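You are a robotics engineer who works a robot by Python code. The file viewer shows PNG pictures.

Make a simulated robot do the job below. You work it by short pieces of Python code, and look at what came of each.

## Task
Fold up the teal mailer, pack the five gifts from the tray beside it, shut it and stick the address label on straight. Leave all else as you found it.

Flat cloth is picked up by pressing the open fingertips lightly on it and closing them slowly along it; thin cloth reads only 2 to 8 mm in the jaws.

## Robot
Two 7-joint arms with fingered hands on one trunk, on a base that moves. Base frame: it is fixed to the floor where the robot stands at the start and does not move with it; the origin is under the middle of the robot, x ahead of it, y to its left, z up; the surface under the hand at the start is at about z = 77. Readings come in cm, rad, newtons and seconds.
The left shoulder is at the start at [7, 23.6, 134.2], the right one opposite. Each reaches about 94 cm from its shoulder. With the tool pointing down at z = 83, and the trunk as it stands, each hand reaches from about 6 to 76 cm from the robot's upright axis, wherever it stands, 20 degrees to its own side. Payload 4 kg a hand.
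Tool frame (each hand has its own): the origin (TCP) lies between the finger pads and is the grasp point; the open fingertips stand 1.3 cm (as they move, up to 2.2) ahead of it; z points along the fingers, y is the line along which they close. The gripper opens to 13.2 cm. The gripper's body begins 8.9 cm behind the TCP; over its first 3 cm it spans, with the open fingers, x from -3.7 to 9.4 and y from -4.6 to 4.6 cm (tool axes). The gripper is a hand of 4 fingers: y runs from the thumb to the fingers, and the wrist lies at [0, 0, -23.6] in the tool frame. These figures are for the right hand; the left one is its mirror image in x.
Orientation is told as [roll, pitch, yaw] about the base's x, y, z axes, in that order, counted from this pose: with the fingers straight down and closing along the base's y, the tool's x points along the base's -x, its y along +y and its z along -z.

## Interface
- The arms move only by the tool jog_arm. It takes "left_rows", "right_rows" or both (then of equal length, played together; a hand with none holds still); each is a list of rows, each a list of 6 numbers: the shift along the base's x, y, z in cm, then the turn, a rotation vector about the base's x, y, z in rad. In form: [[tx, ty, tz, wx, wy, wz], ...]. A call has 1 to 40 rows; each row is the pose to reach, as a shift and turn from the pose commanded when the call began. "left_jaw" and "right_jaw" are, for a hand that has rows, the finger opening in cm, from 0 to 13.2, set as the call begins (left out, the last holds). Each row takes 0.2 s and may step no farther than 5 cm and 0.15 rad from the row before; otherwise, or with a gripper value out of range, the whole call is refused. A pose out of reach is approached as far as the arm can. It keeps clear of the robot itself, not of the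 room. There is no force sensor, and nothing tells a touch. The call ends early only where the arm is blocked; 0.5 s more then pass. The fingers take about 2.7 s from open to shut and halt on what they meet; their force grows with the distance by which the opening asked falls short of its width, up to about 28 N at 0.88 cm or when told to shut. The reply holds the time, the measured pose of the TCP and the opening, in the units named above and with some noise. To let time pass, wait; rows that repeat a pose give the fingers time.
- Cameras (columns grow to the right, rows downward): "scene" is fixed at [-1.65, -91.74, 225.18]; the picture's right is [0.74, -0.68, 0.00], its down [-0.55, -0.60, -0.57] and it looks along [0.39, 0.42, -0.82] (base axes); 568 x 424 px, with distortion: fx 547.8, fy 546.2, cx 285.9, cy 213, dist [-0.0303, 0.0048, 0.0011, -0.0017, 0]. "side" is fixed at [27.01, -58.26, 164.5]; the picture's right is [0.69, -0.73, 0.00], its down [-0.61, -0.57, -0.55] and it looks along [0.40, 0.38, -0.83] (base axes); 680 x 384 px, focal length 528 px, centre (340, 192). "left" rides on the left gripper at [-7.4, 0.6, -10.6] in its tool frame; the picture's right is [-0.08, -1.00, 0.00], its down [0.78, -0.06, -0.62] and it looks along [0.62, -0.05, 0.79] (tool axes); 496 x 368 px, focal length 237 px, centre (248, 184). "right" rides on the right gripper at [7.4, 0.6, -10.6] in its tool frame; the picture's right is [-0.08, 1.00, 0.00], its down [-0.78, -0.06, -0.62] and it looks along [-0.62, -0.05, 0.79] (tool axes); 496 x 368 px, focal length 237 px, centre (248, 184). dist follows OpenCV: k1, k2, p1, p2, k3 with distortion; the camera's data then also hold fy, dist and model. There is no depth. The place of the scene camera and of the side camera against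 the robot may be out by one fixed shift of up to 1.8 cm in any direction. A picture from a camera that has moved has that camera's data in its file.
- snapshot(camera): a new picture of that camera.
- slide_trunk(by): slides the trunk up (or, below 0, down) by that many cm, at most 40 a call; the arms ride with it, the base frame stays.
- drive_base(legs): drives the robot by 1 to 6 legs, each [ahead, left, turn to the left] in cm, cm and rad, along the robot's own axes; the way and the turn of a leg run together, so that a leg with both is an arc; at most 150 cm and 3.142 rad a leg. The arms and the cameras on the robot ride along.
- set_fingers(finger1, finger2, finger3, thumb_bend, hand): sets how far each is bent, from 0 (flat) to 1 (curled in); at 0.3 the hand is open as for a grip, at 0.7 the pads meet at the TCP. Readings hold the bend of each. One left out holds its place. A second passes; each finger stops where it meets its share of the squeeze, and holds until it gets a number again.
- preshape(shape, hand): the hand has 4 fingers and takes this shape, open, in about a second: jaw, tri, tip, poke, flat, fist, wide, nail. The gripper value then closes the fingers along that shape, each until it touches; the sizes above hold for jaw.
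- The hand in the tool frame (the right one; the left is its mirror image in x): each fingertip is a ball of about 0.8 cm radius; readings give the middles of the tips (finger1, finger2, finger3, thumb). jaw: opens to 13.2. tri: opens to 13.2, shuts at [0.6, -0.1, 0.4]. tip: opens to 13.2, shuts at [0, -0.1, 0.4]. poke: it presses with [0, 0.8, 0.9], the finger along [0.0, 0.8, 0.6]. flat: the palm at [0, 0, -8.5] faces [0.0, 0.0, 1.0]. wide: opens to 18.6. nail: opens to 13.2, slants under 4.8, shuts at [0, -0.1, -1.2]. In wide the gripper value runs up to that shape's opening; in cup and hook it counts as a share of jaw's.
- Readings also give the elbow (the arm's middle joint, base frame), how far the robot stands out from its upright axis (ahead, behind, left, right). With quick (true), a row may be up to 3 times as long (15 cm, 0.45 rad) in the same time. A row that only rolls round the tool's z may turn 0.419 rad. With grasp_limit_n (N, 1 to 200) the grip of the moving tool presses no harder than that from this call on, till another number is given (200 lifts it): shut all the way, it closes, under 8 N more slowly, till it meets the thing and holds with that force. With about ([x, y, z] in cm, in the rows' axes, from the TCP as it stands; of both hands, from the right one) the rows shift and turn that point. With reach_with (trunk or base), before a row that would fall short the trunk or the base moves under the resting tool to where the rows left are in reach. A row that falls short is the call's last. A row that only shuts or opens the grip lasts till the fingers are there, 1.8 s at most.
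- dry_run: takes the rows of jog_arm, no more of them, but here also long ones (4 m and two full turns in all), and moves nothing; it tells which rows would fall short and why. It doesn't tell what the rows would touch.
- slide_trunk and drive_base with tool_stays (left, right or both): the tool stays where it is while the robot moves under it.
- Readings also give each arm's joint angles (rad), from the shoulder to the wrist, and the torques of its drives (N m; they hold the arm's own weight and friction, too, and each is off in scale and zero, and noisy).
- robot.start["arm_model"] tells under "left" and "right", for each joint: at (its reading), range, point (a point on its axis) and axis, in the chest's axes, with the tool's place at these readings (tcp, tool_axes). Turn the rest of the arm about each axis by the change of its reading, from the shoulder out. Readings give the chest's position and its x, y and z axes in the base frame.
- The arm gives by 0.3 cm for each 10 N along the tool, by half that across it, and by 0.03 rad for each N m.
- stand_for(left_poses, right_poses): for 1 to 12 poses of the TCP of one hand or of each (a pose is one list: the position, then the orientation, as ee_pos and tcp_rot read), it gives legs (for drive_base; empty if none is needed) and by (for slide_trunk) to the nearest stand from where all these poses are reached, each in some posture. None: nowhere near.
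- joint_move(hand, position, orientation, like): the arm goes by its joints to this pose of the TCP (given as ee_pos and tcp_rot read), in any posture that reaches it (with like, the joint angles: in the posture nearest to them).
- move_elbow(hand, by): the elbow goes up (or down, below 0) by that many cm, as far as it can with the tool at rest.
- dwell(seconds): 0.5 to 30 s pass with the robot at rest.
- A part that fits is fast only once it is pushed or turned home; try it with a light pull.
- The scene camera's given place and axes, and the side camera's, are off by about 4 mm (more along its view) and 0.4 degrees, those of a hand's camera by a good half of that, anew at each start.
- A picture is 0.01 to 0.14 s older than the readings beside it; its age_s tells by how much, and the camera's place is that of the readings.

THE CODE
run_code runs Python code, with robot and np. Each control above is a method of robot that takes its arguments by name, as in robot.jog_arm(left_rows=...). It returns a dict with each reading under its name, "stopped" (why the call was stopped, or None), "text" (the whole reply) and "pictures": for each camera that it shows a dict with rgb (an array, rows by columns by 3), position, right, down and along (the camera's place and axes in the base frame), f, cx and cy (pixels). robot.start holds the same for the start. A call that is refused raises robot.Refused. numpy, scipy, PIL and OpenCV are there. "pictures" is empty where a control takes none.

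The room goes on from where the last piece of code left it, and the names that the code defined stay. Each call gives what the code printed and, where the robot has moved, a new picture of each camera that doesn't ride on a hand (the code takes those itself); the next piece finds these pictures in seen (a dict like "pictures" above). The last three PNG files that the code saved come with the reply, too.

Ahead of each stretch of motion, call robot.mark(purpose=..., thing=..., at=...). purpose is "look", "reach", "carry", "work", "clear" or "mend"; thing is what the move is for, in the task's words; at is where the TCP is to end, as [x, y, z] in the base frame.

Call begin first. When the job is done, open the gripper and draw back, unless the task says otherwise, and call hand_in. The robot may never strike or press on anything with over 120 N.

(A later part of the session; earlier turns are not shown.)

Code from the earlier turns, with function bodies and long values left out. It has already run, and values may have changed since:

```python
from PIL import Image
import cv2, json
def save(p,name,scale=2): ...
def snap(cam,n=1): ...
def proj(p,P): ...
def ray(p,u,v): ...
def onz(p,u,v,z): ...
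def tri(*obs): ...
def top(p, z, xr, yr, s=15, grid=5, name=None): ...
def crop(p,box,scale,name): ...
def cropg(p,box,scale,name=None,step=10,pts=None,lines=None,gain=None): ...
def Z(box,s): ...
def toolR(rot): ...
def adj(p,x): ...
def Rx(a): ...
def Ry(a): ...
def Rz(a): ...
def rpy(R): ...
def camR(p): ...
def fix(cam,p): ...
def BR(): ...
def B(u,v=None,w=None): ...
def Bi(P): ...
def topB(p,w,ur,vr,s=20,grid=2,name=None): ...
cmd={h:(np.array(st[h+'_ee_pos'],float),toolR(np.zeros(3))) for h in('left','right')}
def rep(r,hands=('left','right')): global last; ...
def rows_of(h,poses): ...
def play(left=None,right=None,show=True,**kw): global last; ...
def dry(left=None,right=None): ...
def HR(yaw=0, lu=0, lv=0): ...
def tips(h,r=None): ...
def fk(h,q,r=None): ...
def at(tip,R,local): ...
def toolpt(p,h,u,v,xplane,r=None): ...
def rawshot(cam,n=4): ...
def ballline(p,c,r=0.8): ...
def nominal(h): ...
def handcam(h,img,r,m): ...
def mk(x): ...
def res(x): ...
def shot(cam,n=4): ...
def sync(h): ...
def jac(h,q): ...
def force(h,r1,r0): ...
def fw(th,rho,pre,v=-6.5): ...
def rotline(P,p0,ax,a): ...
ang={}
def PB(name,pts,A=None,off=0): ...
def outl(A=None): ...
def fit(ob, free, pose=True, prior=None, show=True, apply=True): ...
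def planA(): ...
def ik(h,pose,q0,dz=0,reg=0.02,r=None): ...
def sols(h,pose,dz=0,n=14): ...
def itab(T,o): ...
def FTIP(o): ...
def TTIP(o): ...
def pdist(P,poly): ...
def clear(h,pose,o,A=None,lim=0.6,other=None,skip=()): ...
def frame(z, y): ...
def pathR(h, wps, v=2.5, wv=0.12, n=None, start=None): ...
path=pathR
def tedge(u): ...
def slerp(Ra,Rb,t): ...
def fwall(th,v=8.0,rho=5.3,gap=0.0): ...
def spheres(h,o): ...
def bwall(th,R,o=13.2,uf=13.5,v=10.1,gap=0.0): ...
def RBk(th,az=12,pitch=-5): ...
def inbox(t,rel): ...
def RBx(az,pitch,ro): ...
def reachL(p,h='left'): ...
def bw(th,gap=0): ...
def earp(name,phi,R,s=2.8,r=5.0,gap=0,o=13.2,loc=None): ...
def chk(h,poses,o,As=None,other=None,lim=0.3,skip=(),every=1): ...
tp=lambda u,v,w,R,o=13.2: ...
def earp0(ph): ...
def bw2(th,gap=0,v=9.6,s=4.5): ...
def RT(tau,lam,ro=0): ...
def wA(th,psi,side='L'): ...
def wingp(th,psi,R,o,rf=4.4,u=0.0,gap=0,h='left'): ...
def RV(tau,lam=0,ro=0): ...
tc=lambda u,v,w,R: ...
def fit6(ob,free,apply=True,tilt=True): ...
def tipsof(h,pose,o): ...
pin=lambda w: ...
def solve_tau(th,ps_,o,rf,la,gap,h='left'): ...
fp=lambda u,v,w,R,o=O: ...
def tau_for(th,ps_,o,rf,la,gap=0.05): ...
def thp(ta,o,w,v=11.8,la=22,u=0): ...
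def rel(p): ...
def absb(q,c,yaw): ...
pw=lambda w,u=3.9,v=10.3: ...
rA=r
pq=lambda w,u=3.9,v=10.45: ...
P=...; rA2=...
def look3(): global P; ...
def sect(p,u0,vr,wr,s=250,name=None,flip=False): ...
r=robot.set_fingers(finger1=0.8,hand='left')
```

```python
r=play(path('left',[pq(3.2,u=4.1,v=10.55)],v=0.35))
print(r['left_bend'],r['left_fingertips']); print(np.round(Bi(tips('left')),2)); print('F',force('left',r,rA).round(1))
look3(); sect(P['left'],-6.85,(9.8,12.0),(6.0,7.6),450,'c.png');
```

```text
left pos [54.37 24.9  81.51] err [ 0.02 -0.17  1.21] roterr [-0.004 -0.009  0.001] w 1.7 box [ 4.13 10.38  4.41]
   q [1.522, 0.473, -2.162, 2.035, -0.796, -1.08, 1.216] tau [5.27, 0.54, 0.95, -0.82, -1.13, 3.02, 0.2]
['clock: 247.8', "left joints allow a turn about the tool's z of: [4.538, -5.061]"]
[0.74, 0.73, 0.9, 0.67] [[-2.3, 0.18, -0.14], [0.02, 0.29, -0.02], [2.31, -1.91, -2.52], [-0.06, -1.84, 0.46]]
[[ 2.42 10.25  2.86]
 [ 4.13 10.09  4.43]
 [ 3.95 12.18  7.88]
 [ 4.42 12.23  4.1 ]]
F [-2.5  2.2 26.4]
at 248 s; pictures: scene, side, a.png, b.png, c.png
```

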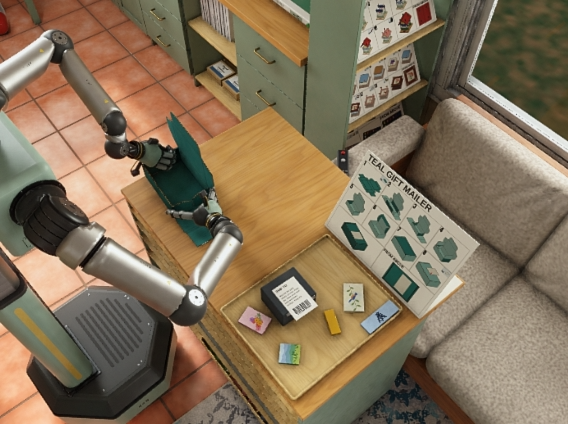

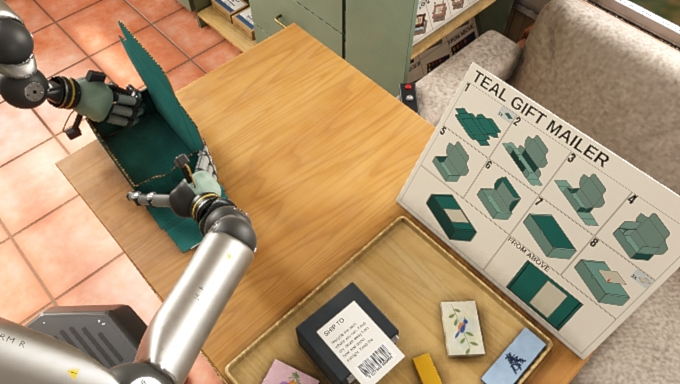

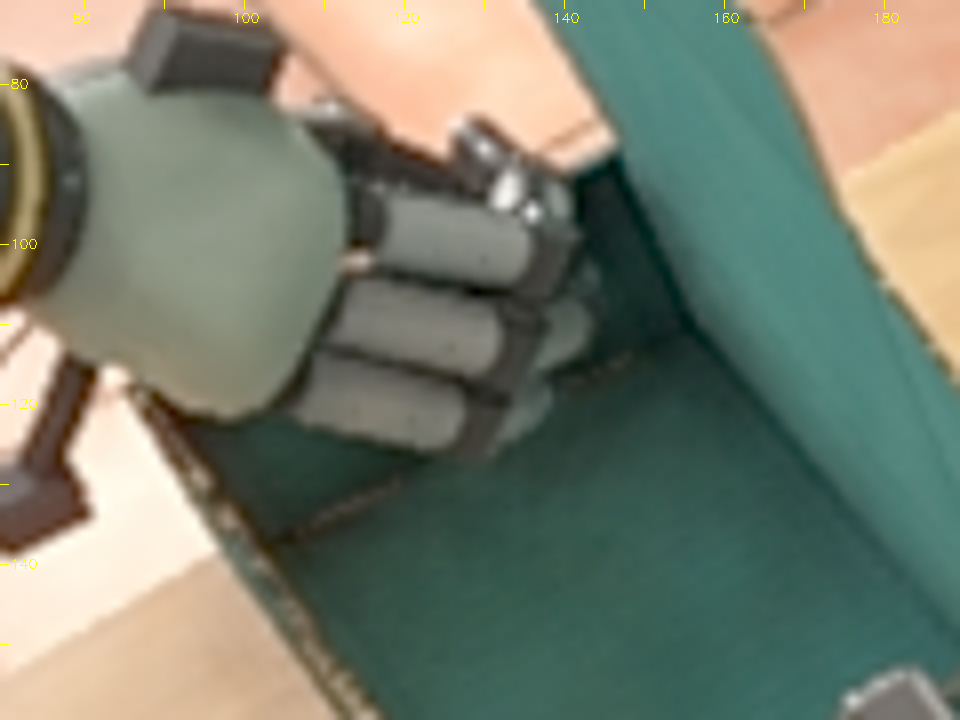

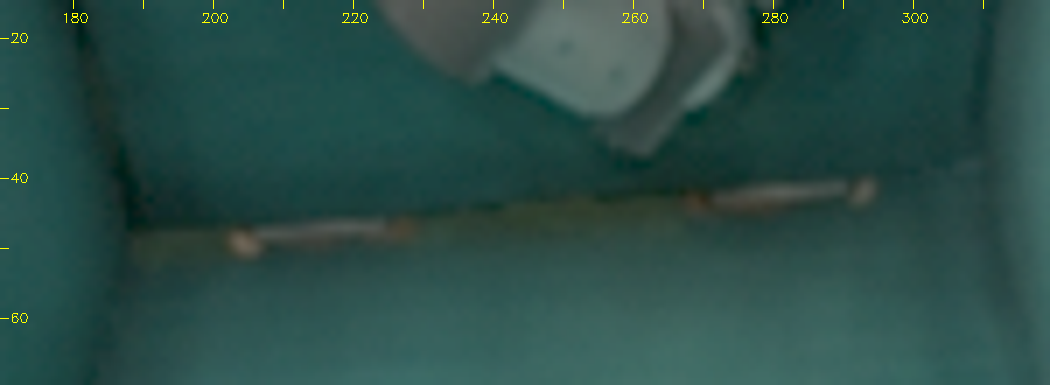

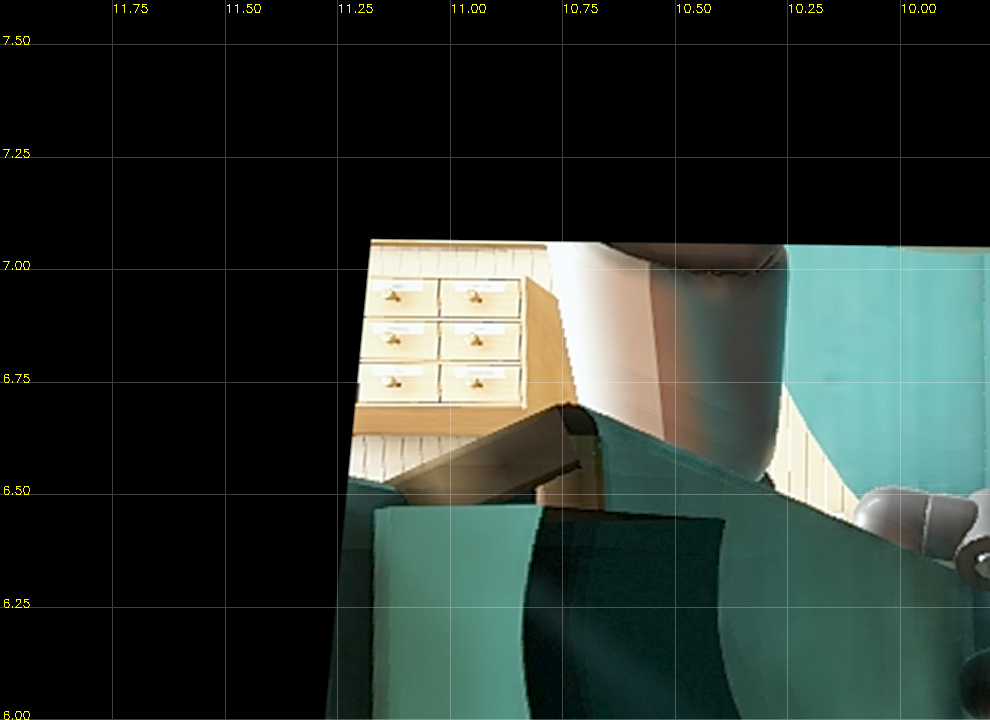

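```python
r=play(path('left',[pq(2.1,u=3.9,v=10.85)],v=0.35))
print(r['left_bend'],r['left_fingertips']); print(np.round(Bi(tips('left')),2)); print('F',force('left',r,rA).round(1))
look3(); sect(P['left'],-6.85,(9.8,12.0),(5.6,7.2),450,'c.png');
```

```text
left pos [54.42 24.74 81.3 ] err [ 0.23 -0.65  2.1 ] roterr [-0.006 -0.013  0.002] w 1.7 box [ 4.2  10.23  4.2 ]
   q [1.52, 0.476, -2.173, 2.026, -0.756, -1.08, 1.187] tau [-5.58, 4.46, -6.99, -1.08, -4.18, 5.76, 0.16]
['clock: 249.0', "left joints allow a turn about the tool's z of: [4.538, -5.061]"]
[0.74, 0.73, 0.91, 0.67] [[-2.3, 0.18, -0.14], [0.07, 0.32, -0.06], [2.31, -1.79, -2.65], [-0.06, -1.84, 0.46]]
[[ 2.5  10.09  2.64]
 [ 4.21  9.91  4.28]
 [ 3.9  11.91  7.76]
 [ 4.48 12.08  3.89]]
F [ 3.2 -7.3 41.8]
at 249 s; pictures: scene, side, a.png, b.png, c.png
```

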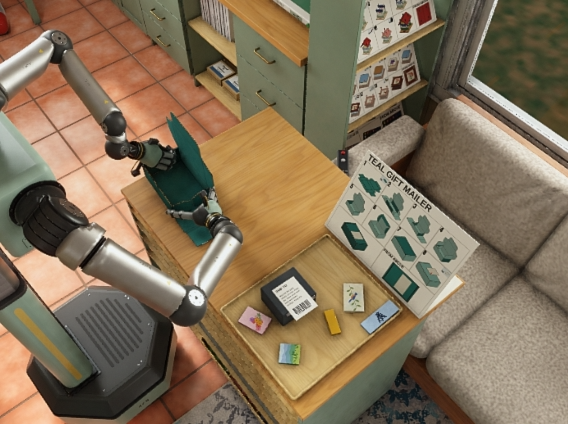

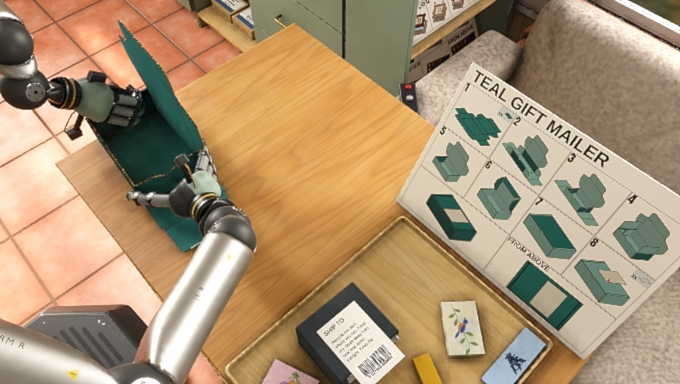

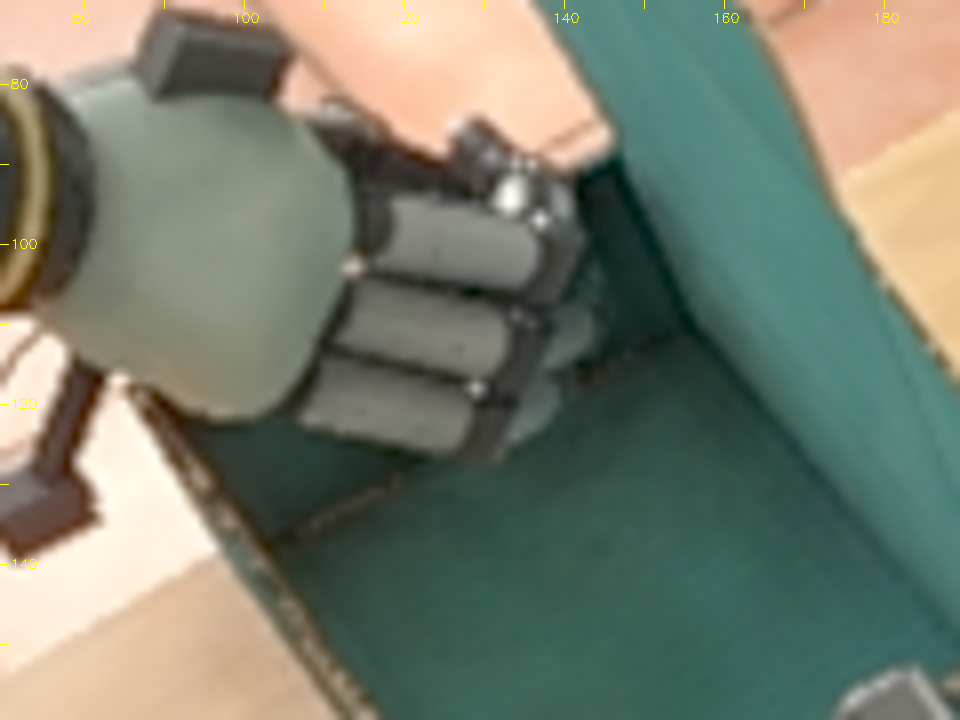

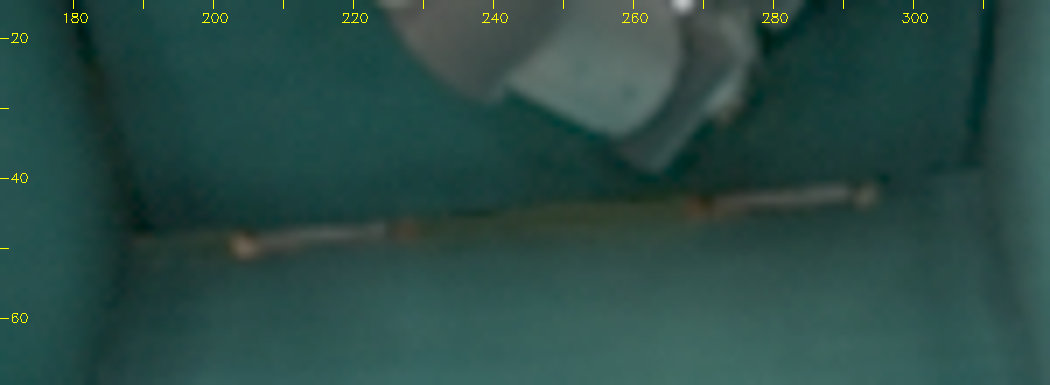

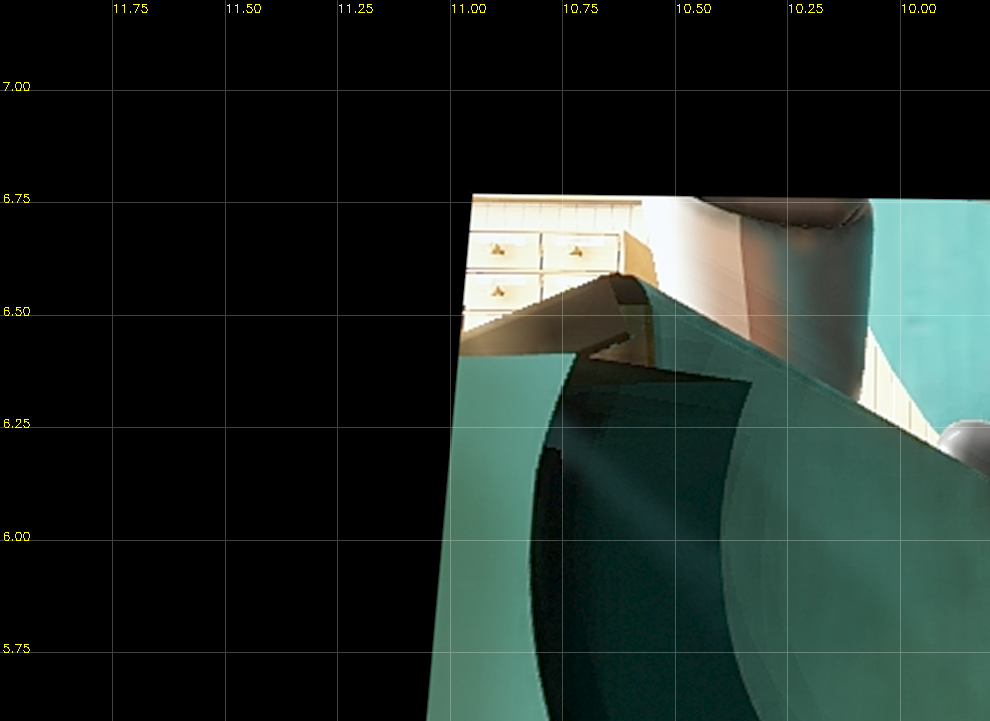

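```python
p=shot('left',12); P['left']=p
print(Bi(p['position']))
Image.fromarray((255*(p['rgb']/255.)**0.5).astype(np.uint8)).resize((992,736),Image.LANCZOS).save('a.png')
q=proj(p,B(np.array([[2.4,10.7,0.2],[5,10.7,0.2],[6.8,10.7,0.2],[6.8,10.7,6.6]]))); print(q)
cropg(p,(215,50,305,150),10,'b.png',gain=0.45)
p=shot('right',16); P['right']=p
cropg(p,(195,38,240,58),22,'c.png',gain=0.5,step=5)
```

```text
[-8.07   9.601  5.992]
[[261.326  83.004]
 [256.162 106.583]
 [253.601 118.28 ]
 [251.469 217.678]]
at 249 s; pictures: a.png, b.png, c.png
```

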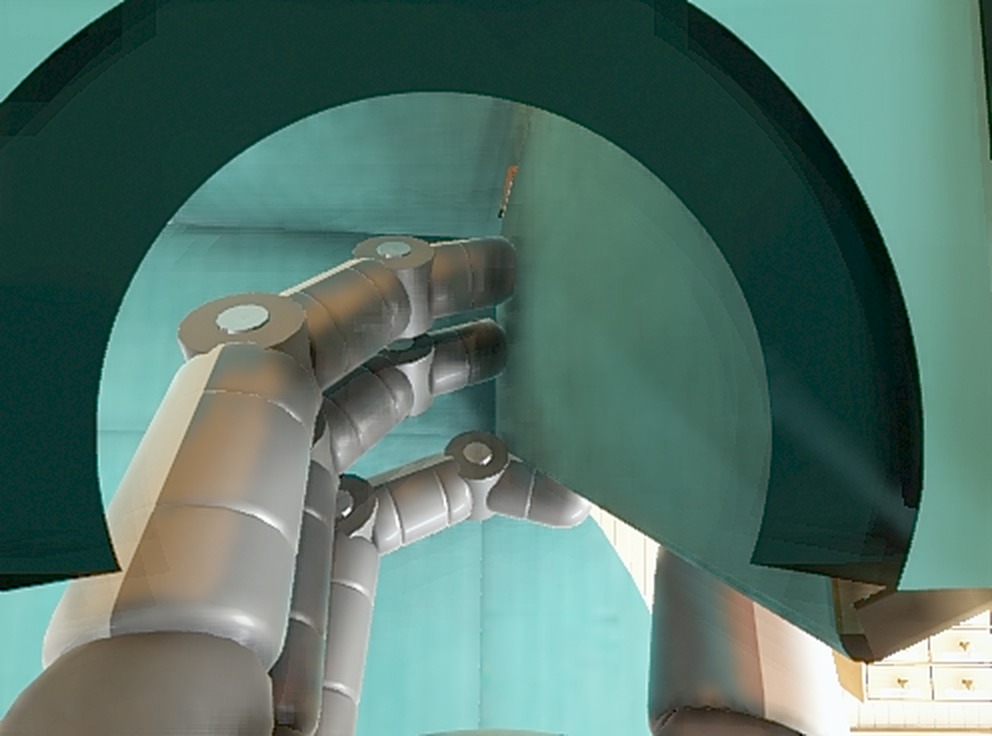

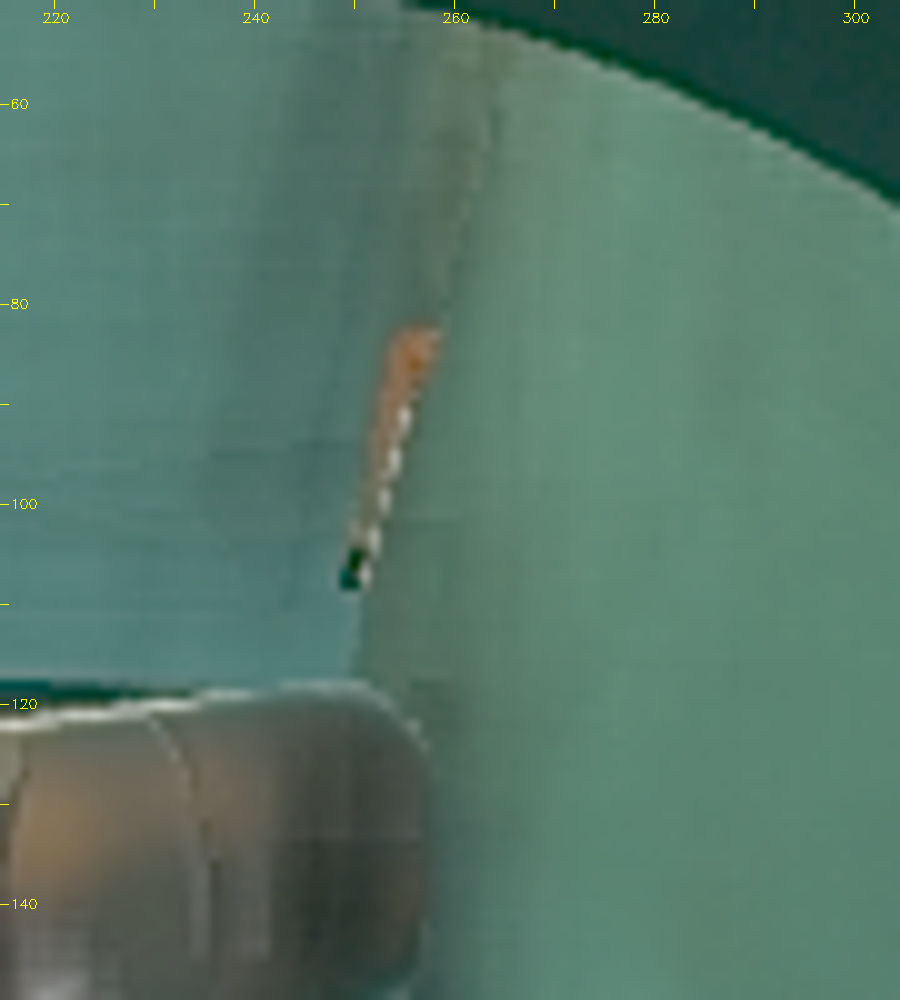

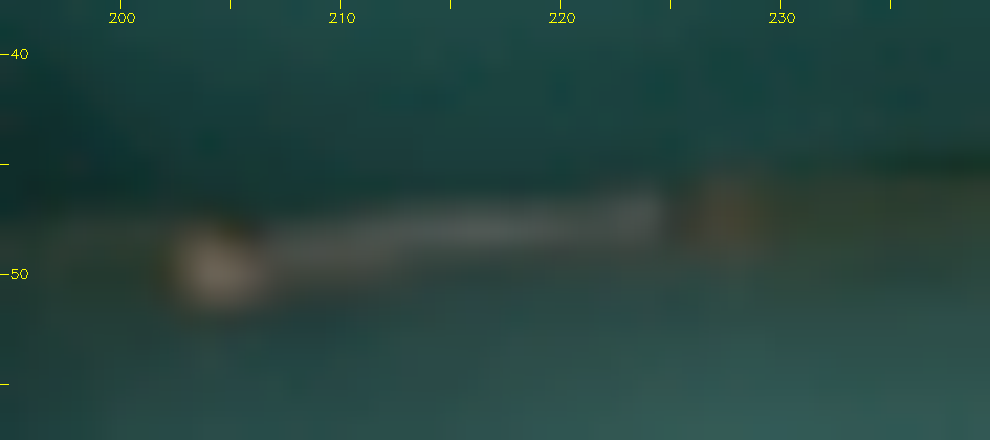

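```python
r=play(path('left',[pq(4.5,u=3.95,v=10.45)],v=0.7),show=False)
r=robot.set_fingers(finger1=0.68,finger2=0.69,hand='left'); last=r
r=play(None,[cmd['right']]*3,right_jaw=14.5,grasp_limit_n=2)
rep(r,['left'])
print(r['left_bend'],r['left_fingertips']); print(np.round(Bi(tips('left')),2)); print(np.round(Bi(tips('right')),2)); print('F',force('left',r,rA).round(1))
P={c:shot(c) for c in ['side','right','left']}
A=dict(ang,sL=62,iL=112,F=90,Bk=90,oL=90)
cropg(P['right'],(40,0,440,260),3,'a.png',gain=0.6,lines=outl(A))
cropg(P['side'],(60,0,260,260),4,'b.png',gain=0.6,lines=outl(A))
Image.fromarray((255*(P['left']['rgb']/255.)**0.6).astype(np.uint8)).resize((992,736),Image.LANCZOS).save('c.png')
```

```text
right pos [48.23  6.33 80.85] err [-0.11 -0.02  0.15] roterr [0.003 0.007 0.003] w 14.34 box [-0.03 -8.73  3.75]
   q [0.508, 0.895, -0.984, 1.609, -0.653, 0.522, 2.075] tau [14.37, 5.7, 9.44, 3.98, 1.18, 0.52, -0.09]
['clock: 252.9', "right joints allow a turn about the tool's z of: [1.222, -5.76]"]
left pos [54.32 25.03 81.69] err [0.12 0.04 0.09] roterr [-0.002 -0.001 -0.004] w 2.16 box [ 4.07 10.51  4.59]
   q [1.52, 0.489, -2.143, 2.053, -0.819, -1.077, 1.215] tau [17.05, -0.9, 7.99, 1.11, 0.71, -0.11, 0.15]
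['clock: 252.9', "right joints allow a turn about the tool's z of: [1.222, -5.76]"]
[0.66, 0.67, 0.88, 0.69] [[-2.39, 1.46, 0.54], [0.04, 1.29, 0.39], [2.23, -1.7, -2.29], [-0.01, -1.24, 0.46]]
[[ 2.76  9.12  2.47]
 [ 4.37  9.22  4.3 ]
 [ 4.03 12.1   7.84]
 [ 4.39 11.76  4.3 ]]
[[ 8.23 -8.02  5.85]
 [ 8.   -8.59  3.66]
 [ 8.05 -9.19  1.35]
 [-8.79 -9.    3.97]]
F [-0.7  5.3  2.9]
at 253 s; pictures: scene, side, a.png, b.png, c.png
```

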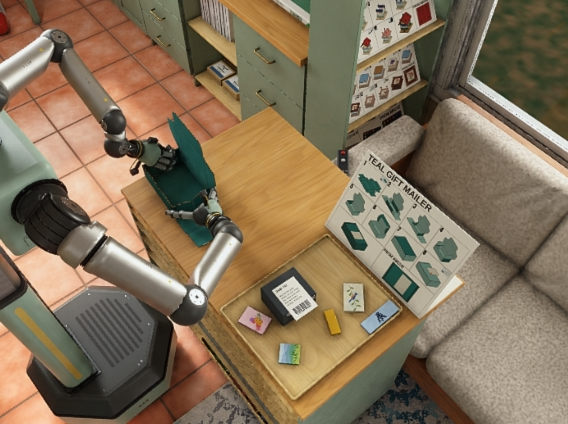

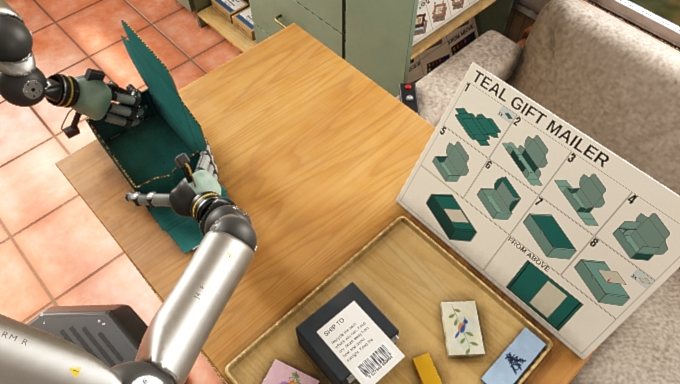

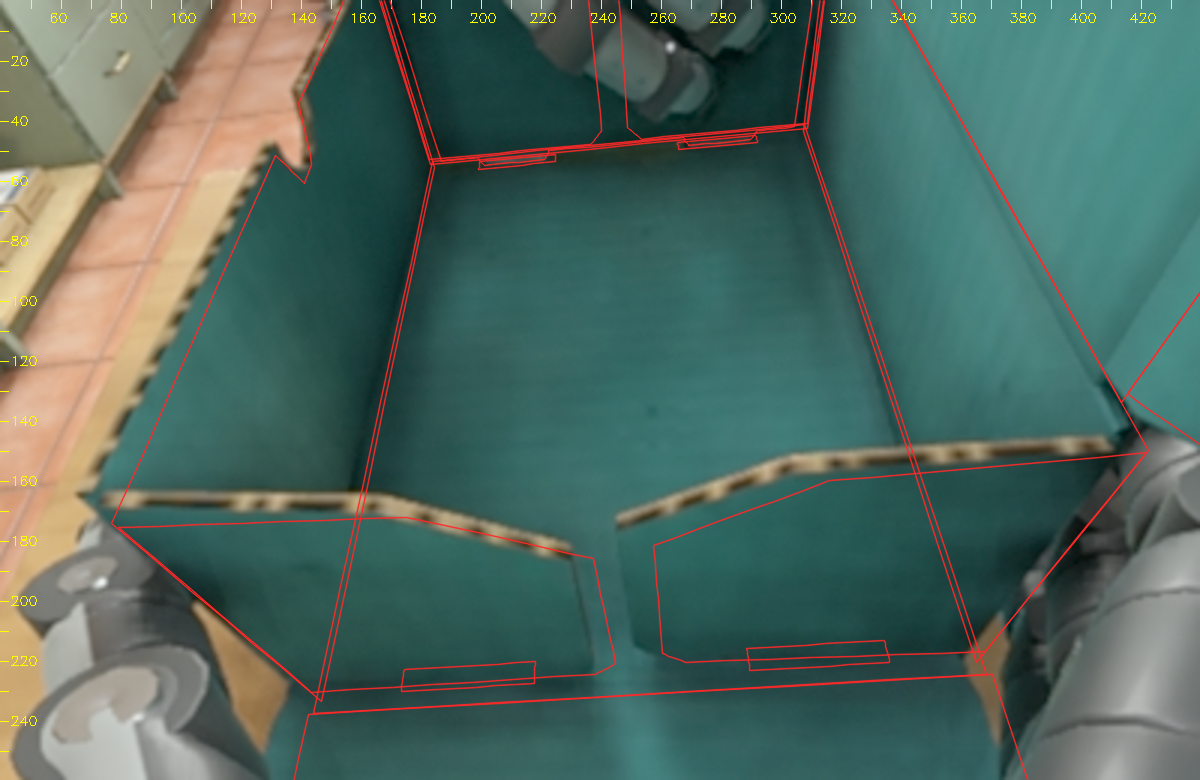

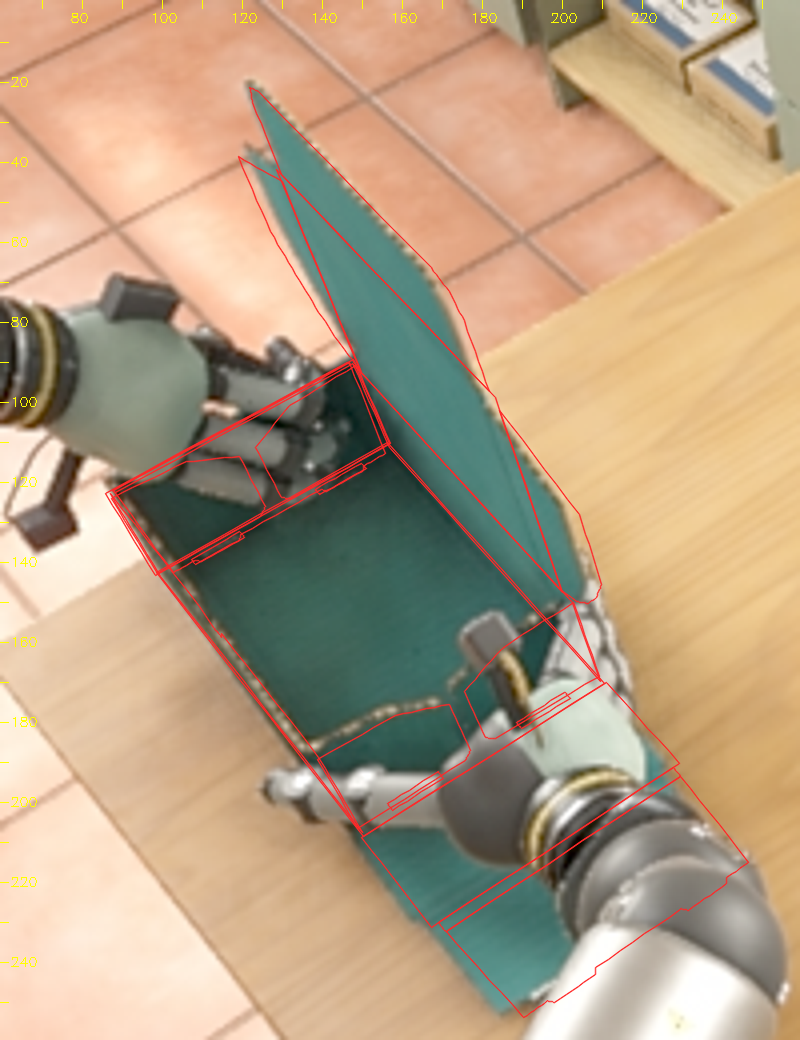

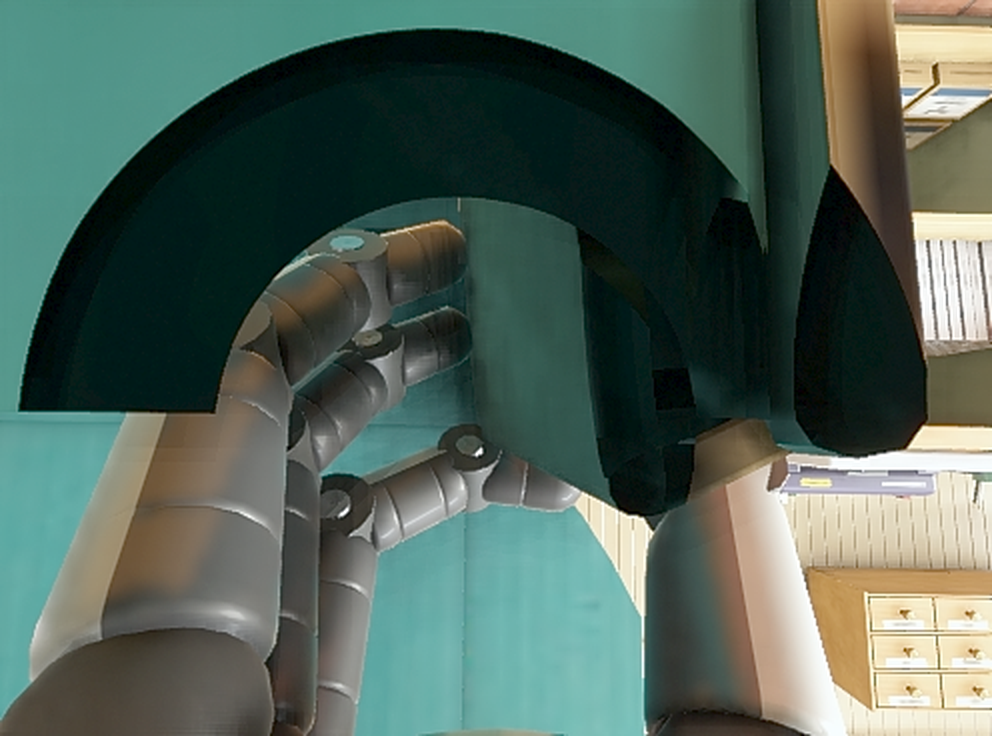

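```python
p=shot('right',12); P['right']=p
im1=cropg(p,(170,15,320,70),7,gain=0.5)
im2=cropg(p,(55,150,130,205),7,gain=0.7); im3=cropg(p,(360,115,435,170),7,gain=0.7)
Image.fromarray(np.vstack([im1,np.hstack([im2,im3])])).save('a.png')
im2=cropg(p,(120,190,195,245),7,gain=0.6); im3=cropg(p,(335,190,410,245),7,gain=0.6)
im1=cropg(p,(175,150,325,230),7,gain=0.6)
Image.fromarray(np.vstack([im1,np.hstack([im2,im3])])).save('b.png')
sect(P['left'],-6.85,(9.3,11.8),(5.4,7.4),400,'c.png'); print(Bi(P['left']['position']))
```

```text
[-8.18   9.948  6.539]
at 253 s; pictures: a.png, b.png, c.png
```

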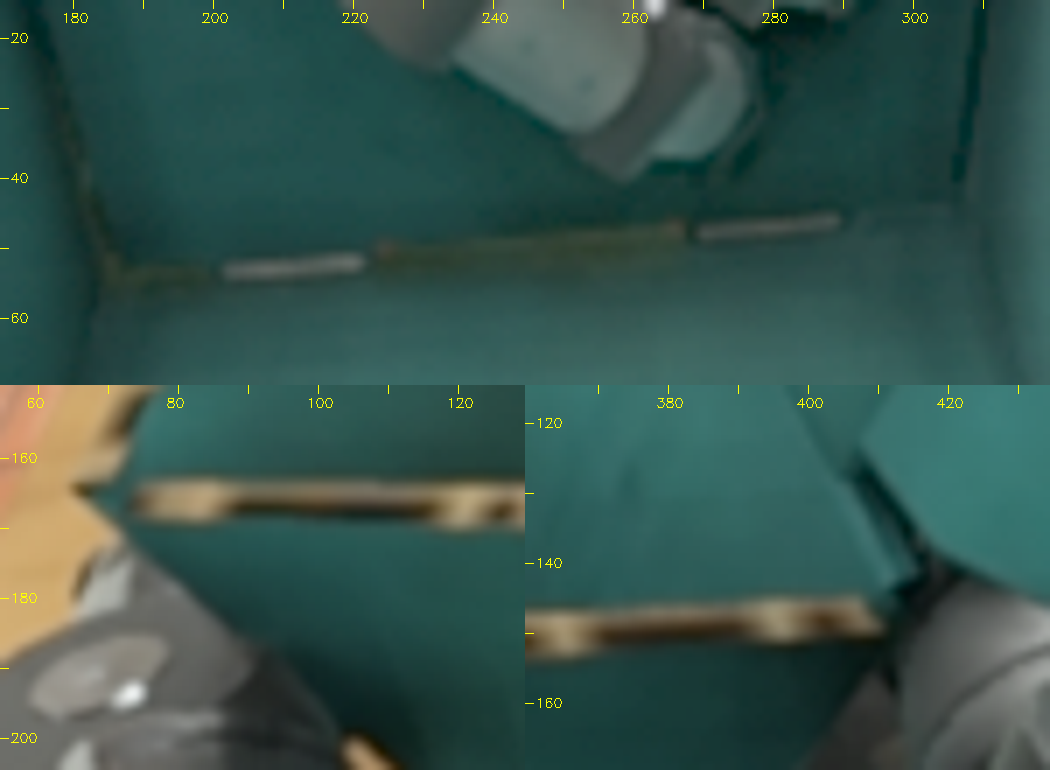

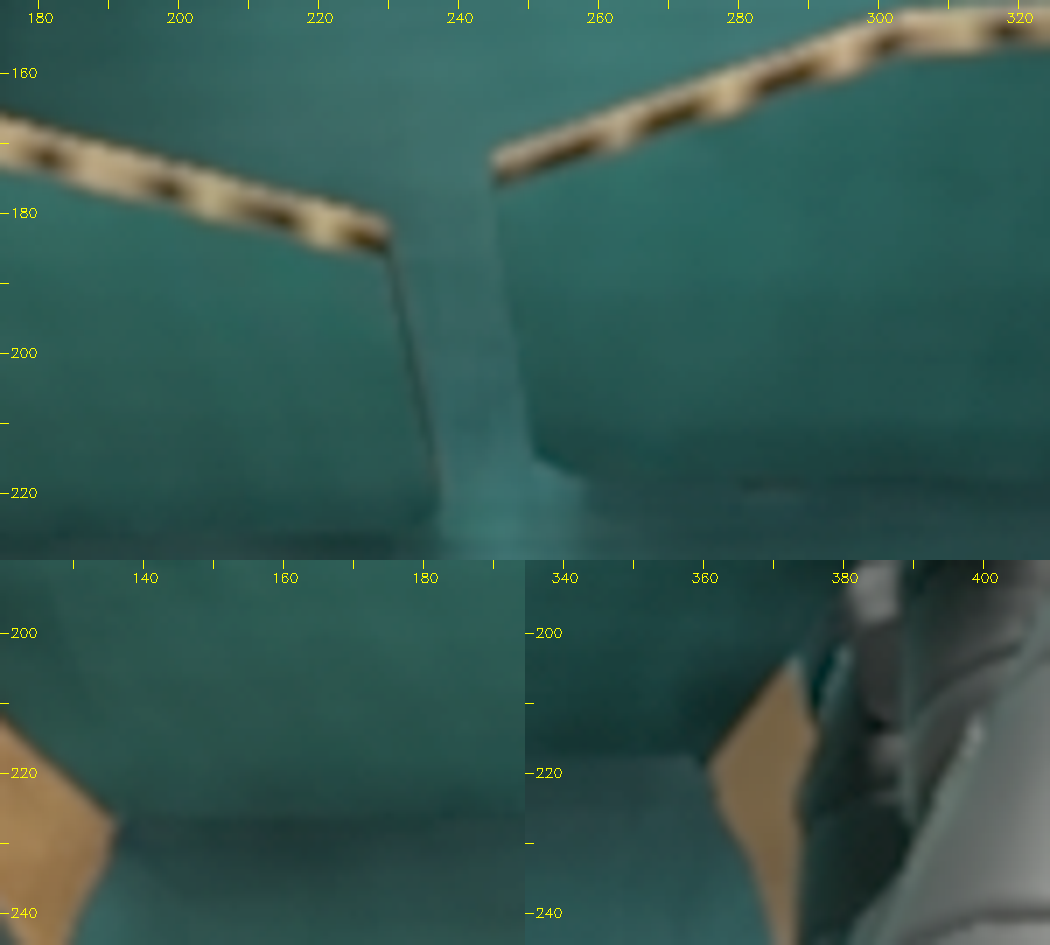

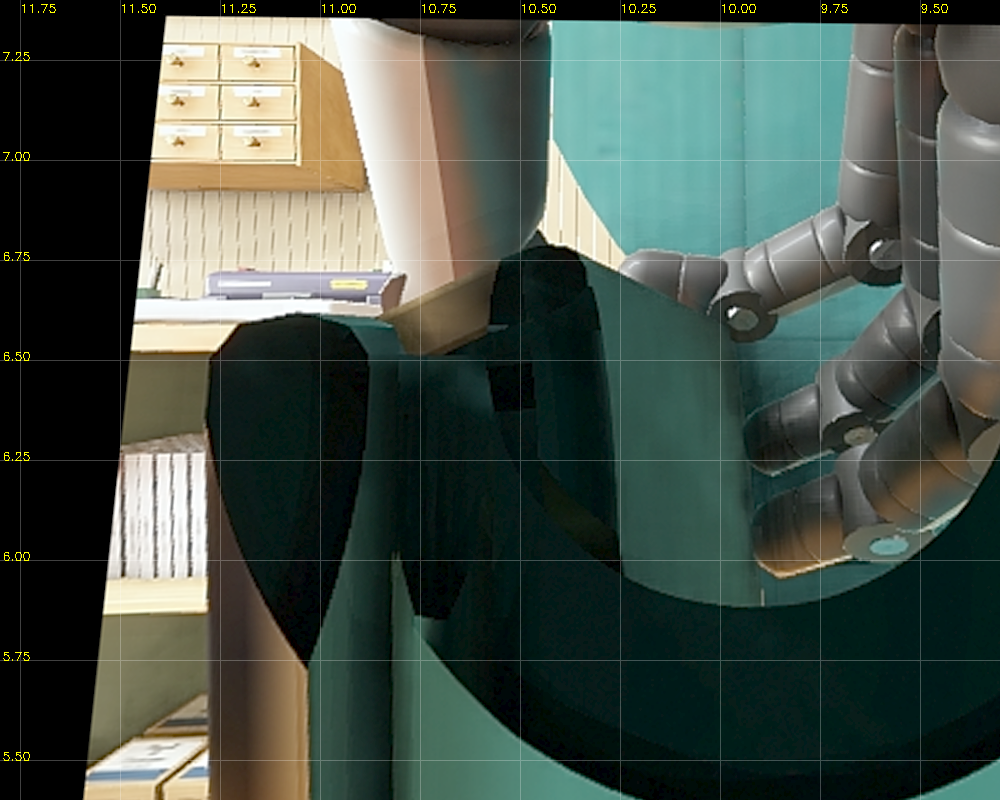

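```python
p=P['right']; h=0.5
ob=[(p,(68-h,164.3-h),'F',[(-13.5,-10.5)]),(p,(138-h,227-h),'F',[(-7.1,-10.55)]),(p,(416-h,139-h),'Bk',[(13.45,-10.5)]),(p,(359-h,217.5-h),'Bk',[(7.1,-10.55)]),
(p,(229.5-h,183.5-h),'eFR',[(-11.65,-16.95)]),(p,(237.3-h,221-h),'eFR',[(-7.7,-16.95)]),(p,(245-h,173.5-h),'eBR',[(11.65,-16.95)]),(p,(250.7-h,214.5-h),'eBR',[(7.7,-16.95)]),
(p,(167-h,167.5-h),'eFR',[(-13.05,-14.5)]),(p,(303-h,154-h),'eBR',[(13.05,-14.5)]),(p,(127.5,48.5),'F',[(-13.5,-1.1)]),
(p,(184-h,54-h),'floor',[(-6.82,10.2)]),(p,(308-h,43.5-h),'floor',[(6.82,10.2)]),(p,(174-h,16),'F',[(-7,10.3),(-13.5,10.3)]),(p,(312-h,16),'Bk',[(7,10.3),(13.4,10.3)])]
c,Rb=fit6(ob,['F','Bk','eFR','eBR'],apply=False,tilt=False); print(Bi(c))
```

```text
c [48.91 15.39 77.11] yaw -7.26 roll,pitch [-0. -0.] {'F': 90.6, 'Bk': 89.0, 'eFR': 88.6, 'eBR': 91.7} res [ 2.9  1.2  1.3 -0.5 -6.5  7.7 -2.2  0.2 -2.   0.6 -0.7 -1.7  2.9  1.2  1.2 -2.4 -1.   0.2  2.   0.2  1.7 -1.2  0.3  0.1 -0.9  0.1  0.5  0.   1.1
  0. ]
[-0.307  0.355  0.01 ]
at 253 s; pictures: none, as the robot has not moved
```

```python
r=robot.set_fingers(finger1=0.78,finger2=0.76,hand='left'); last=r
print(r['left_bend'],r['left_fingertips'])
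r=play(path('left',[pq(3.2,u=3.85,v=10.5)],v=0.3))
print(r['left_bend'],r['left_fingertips']); print(np.round(Bi(tips('left')),2)); print('F',force('left',r,rA).round(1))
def look4():
    global P
    P={c:shot(c,6) for c in ['right','left']}
    cropg(P['right'],(170,15,320,70),7,'a.png',gain=0.5)
    Image.fromarray((255*(P['left']['rgb']/255.)**0.55).astype(np.uint8)).resize((992,736),Image.LANCZOS).save('b.png')
    sect(P['left'],-6.85,(9.6,11.8),(5.6,7.2),450,'c.png');
look4()
```

```text
[0.7, 0.7, 0.9, 0.69] [[-2.24, 0.85, 0.26], [-0.05, 0.76, 0.33], [2.35, -1.91, -2.48], [-0.04, -1.45, 0.51]]
left pos [54.21 24.87 81.52] err [ 0.11 -0.18  1.22] roterr [-0.002 -0.011 -0.   ] w 1.72 box [ 3.98 10.34  4.42]
   q [1.518, 0.476, -2.162, 2.039, -0.792, -1.086, 1.21] tau [3.47, 0.9, -0.56, 0.31, -1.66, 3.57, 0.29]
['clock: 255.6', "left joints allow a turn about the tool's z of: [4.538, -5.061]"]
[0.71, 0.71, 0.89, 0.68] [[-2.28, 0.76, 0.16], [0.02, 0.75, 0.18], [2.32, -1.7, -2.53], [0.01, -1.5, 0.51]]
[[ 2.5   9.64  2.65]
 [ 4.12  9.59  4.28]
 [ 3.79 11.92  7.9 ]
 [ 4.35 11.85  4.12]]
F [ 1.6  0.2 26.5]
at 256 s; pictures: scene, side, a.png, b.png, c.png
```

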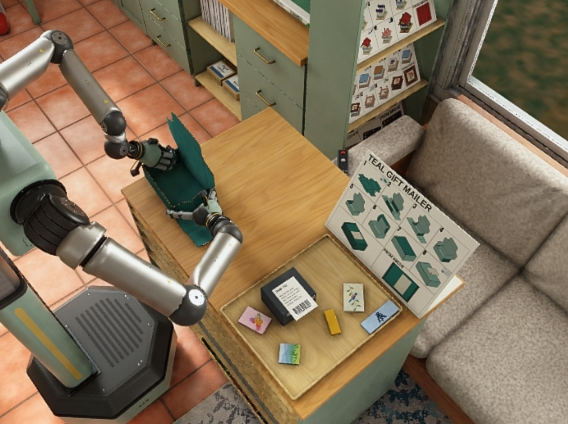

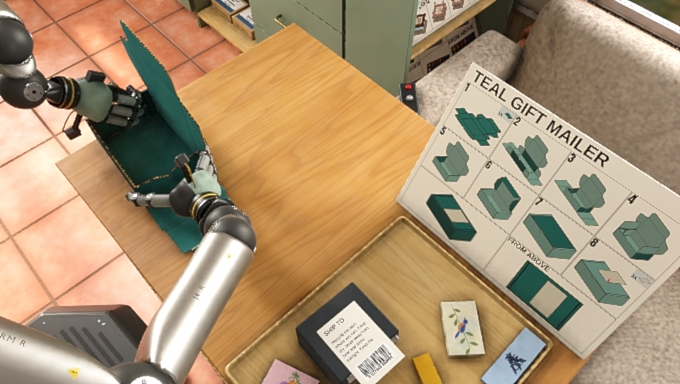

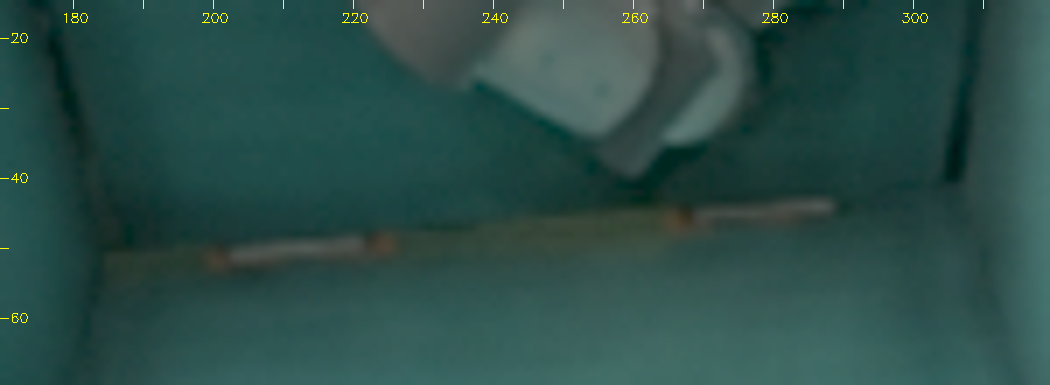

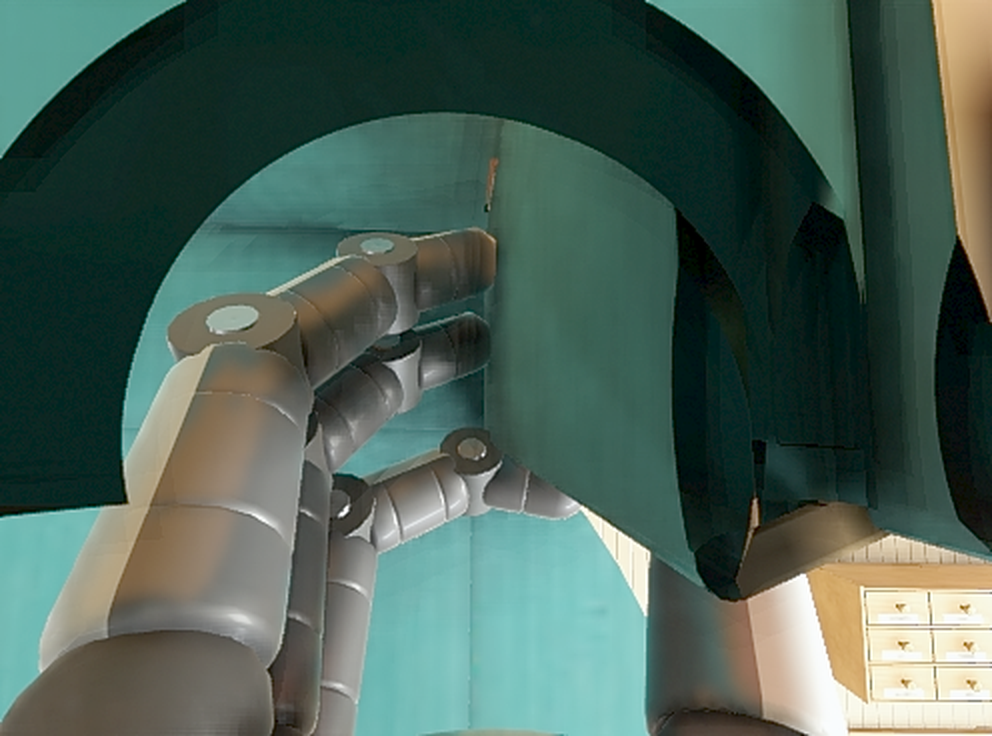

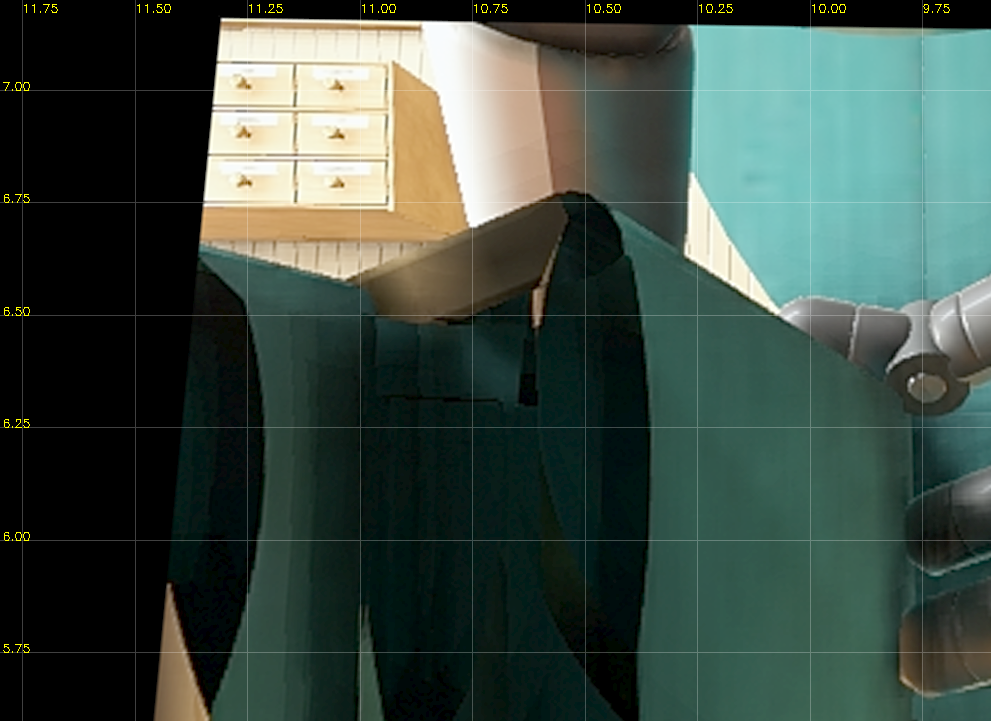

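```python
p=shot('left',16); P['left']=p; print(Bi(p['position']))
im1=cropg(p,(230,70,265,120),18,gain=0.5,step=5)
im2=topB(p,0.2,(1.2,6.2),(9.4,11.4),s=180,grid=0.25); im2=(255*(im2/255.)**0.55).astype(np.uint8)
Image.fromarray(np.hstack([im1,im2[:900]])).save('a.png')
np.set_printoptions(linewidth=220)
for row in (80,82,84,87,90,93,96,100,103,105): print(row,[tuple(int(x) for x in p['rgb'][row,c]) for c in range(241,252)])
```

```text
[-8.289  9.734  6.245]
80 [(19, 39, 32), (21, 41, 33), (21, 39, 29), (30, 36, 25), (54, 43, 29), (61, 38, 22), (61, 37, 21), (59, 46, 31), (31, 34, 22), (24, 39, 27), (24, 44, 31)]
82 [(20, 41, 34), (20, 41, 33), (24, 41, 31), (34, 36, 24), (62, 43, 27), (63, 34, 16), (63, 40, 23), (40, 33, 19), (24, 32, 20), (24, 41, 29), (25, 46, 32)]
84 [(19, 41, 33), (21, 42, 33), (26, 41, 32), (36, 36, 24), (61, 42, 26), (64, 41, 24), (42, 32, 18), (26, 33, 21), (21, 38, 27), (23, 44, 31), (27, 50, 36)]
87 [(19, 41, 33), (21, 41, 32), (28, 37, 26), (46, 38, 24), (60, 39, 21), (76, 58, 40), (48, 46, 32), (22, 34, 23), (23, 42, 30), (25, 47, 34), (25, 49, 34)]
90 [(20, 41, 33), (23, 41, 32), (33, 38, 27), (51, 38, 24), (54, 36, 19), (82, 74, 58), (25, 31, 18), (20, 36, 24), (23, 43, 30), (24, 46, 33), (26, 49, 35)]
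93 [(18, 37, 30), (22, 36, 28), (36, 38, 26), (54, 42, 27), (68, 55, 39), (44, 43, 30), (20, 31, 20), (20, 38, 27), (23, 43, 31), (24, 46, 32), (26, 50, 35)]
96 [(18, 38, 31), (24, 37, 28), (42, 46, 33), (43, 40, 25), (57, 56, 41), (20, 26, 14), (20, 33, 22), (21, 37, 26), (23, 42, 30), (23, 44, 31), (25, 47, 33)]
100 [(19, 38, 32), (25, 41, 32), (40, 51, 38), (51, 58, 44), (29, 37, 26), (15, 26, 17), (16, 30, 21), (19, 35, 25), (18, 36, 25), (23, 42, 29), (25, 47, 33)]
103 [(26, 46, 40), (2, 15, 8), (7, 14, 4), (80, 85, 73), (22, 30, 19), (17, 30, 20), (19, 36, 25), (19, 37, 26), (19, 37, 26), (23, 43, 31), (26, 48, 34)]
105 [(24, 46, 40), (0, 14, 8), (0, 4, 0), (22, 32, 23), (17, 30, 20), (19, 34, 25), (20, 37, 27), (21, 39, 29), (19, 38, 26), (23, 43, 31), (24, 46, 33)]
at 256 s; pictures: a.png
```

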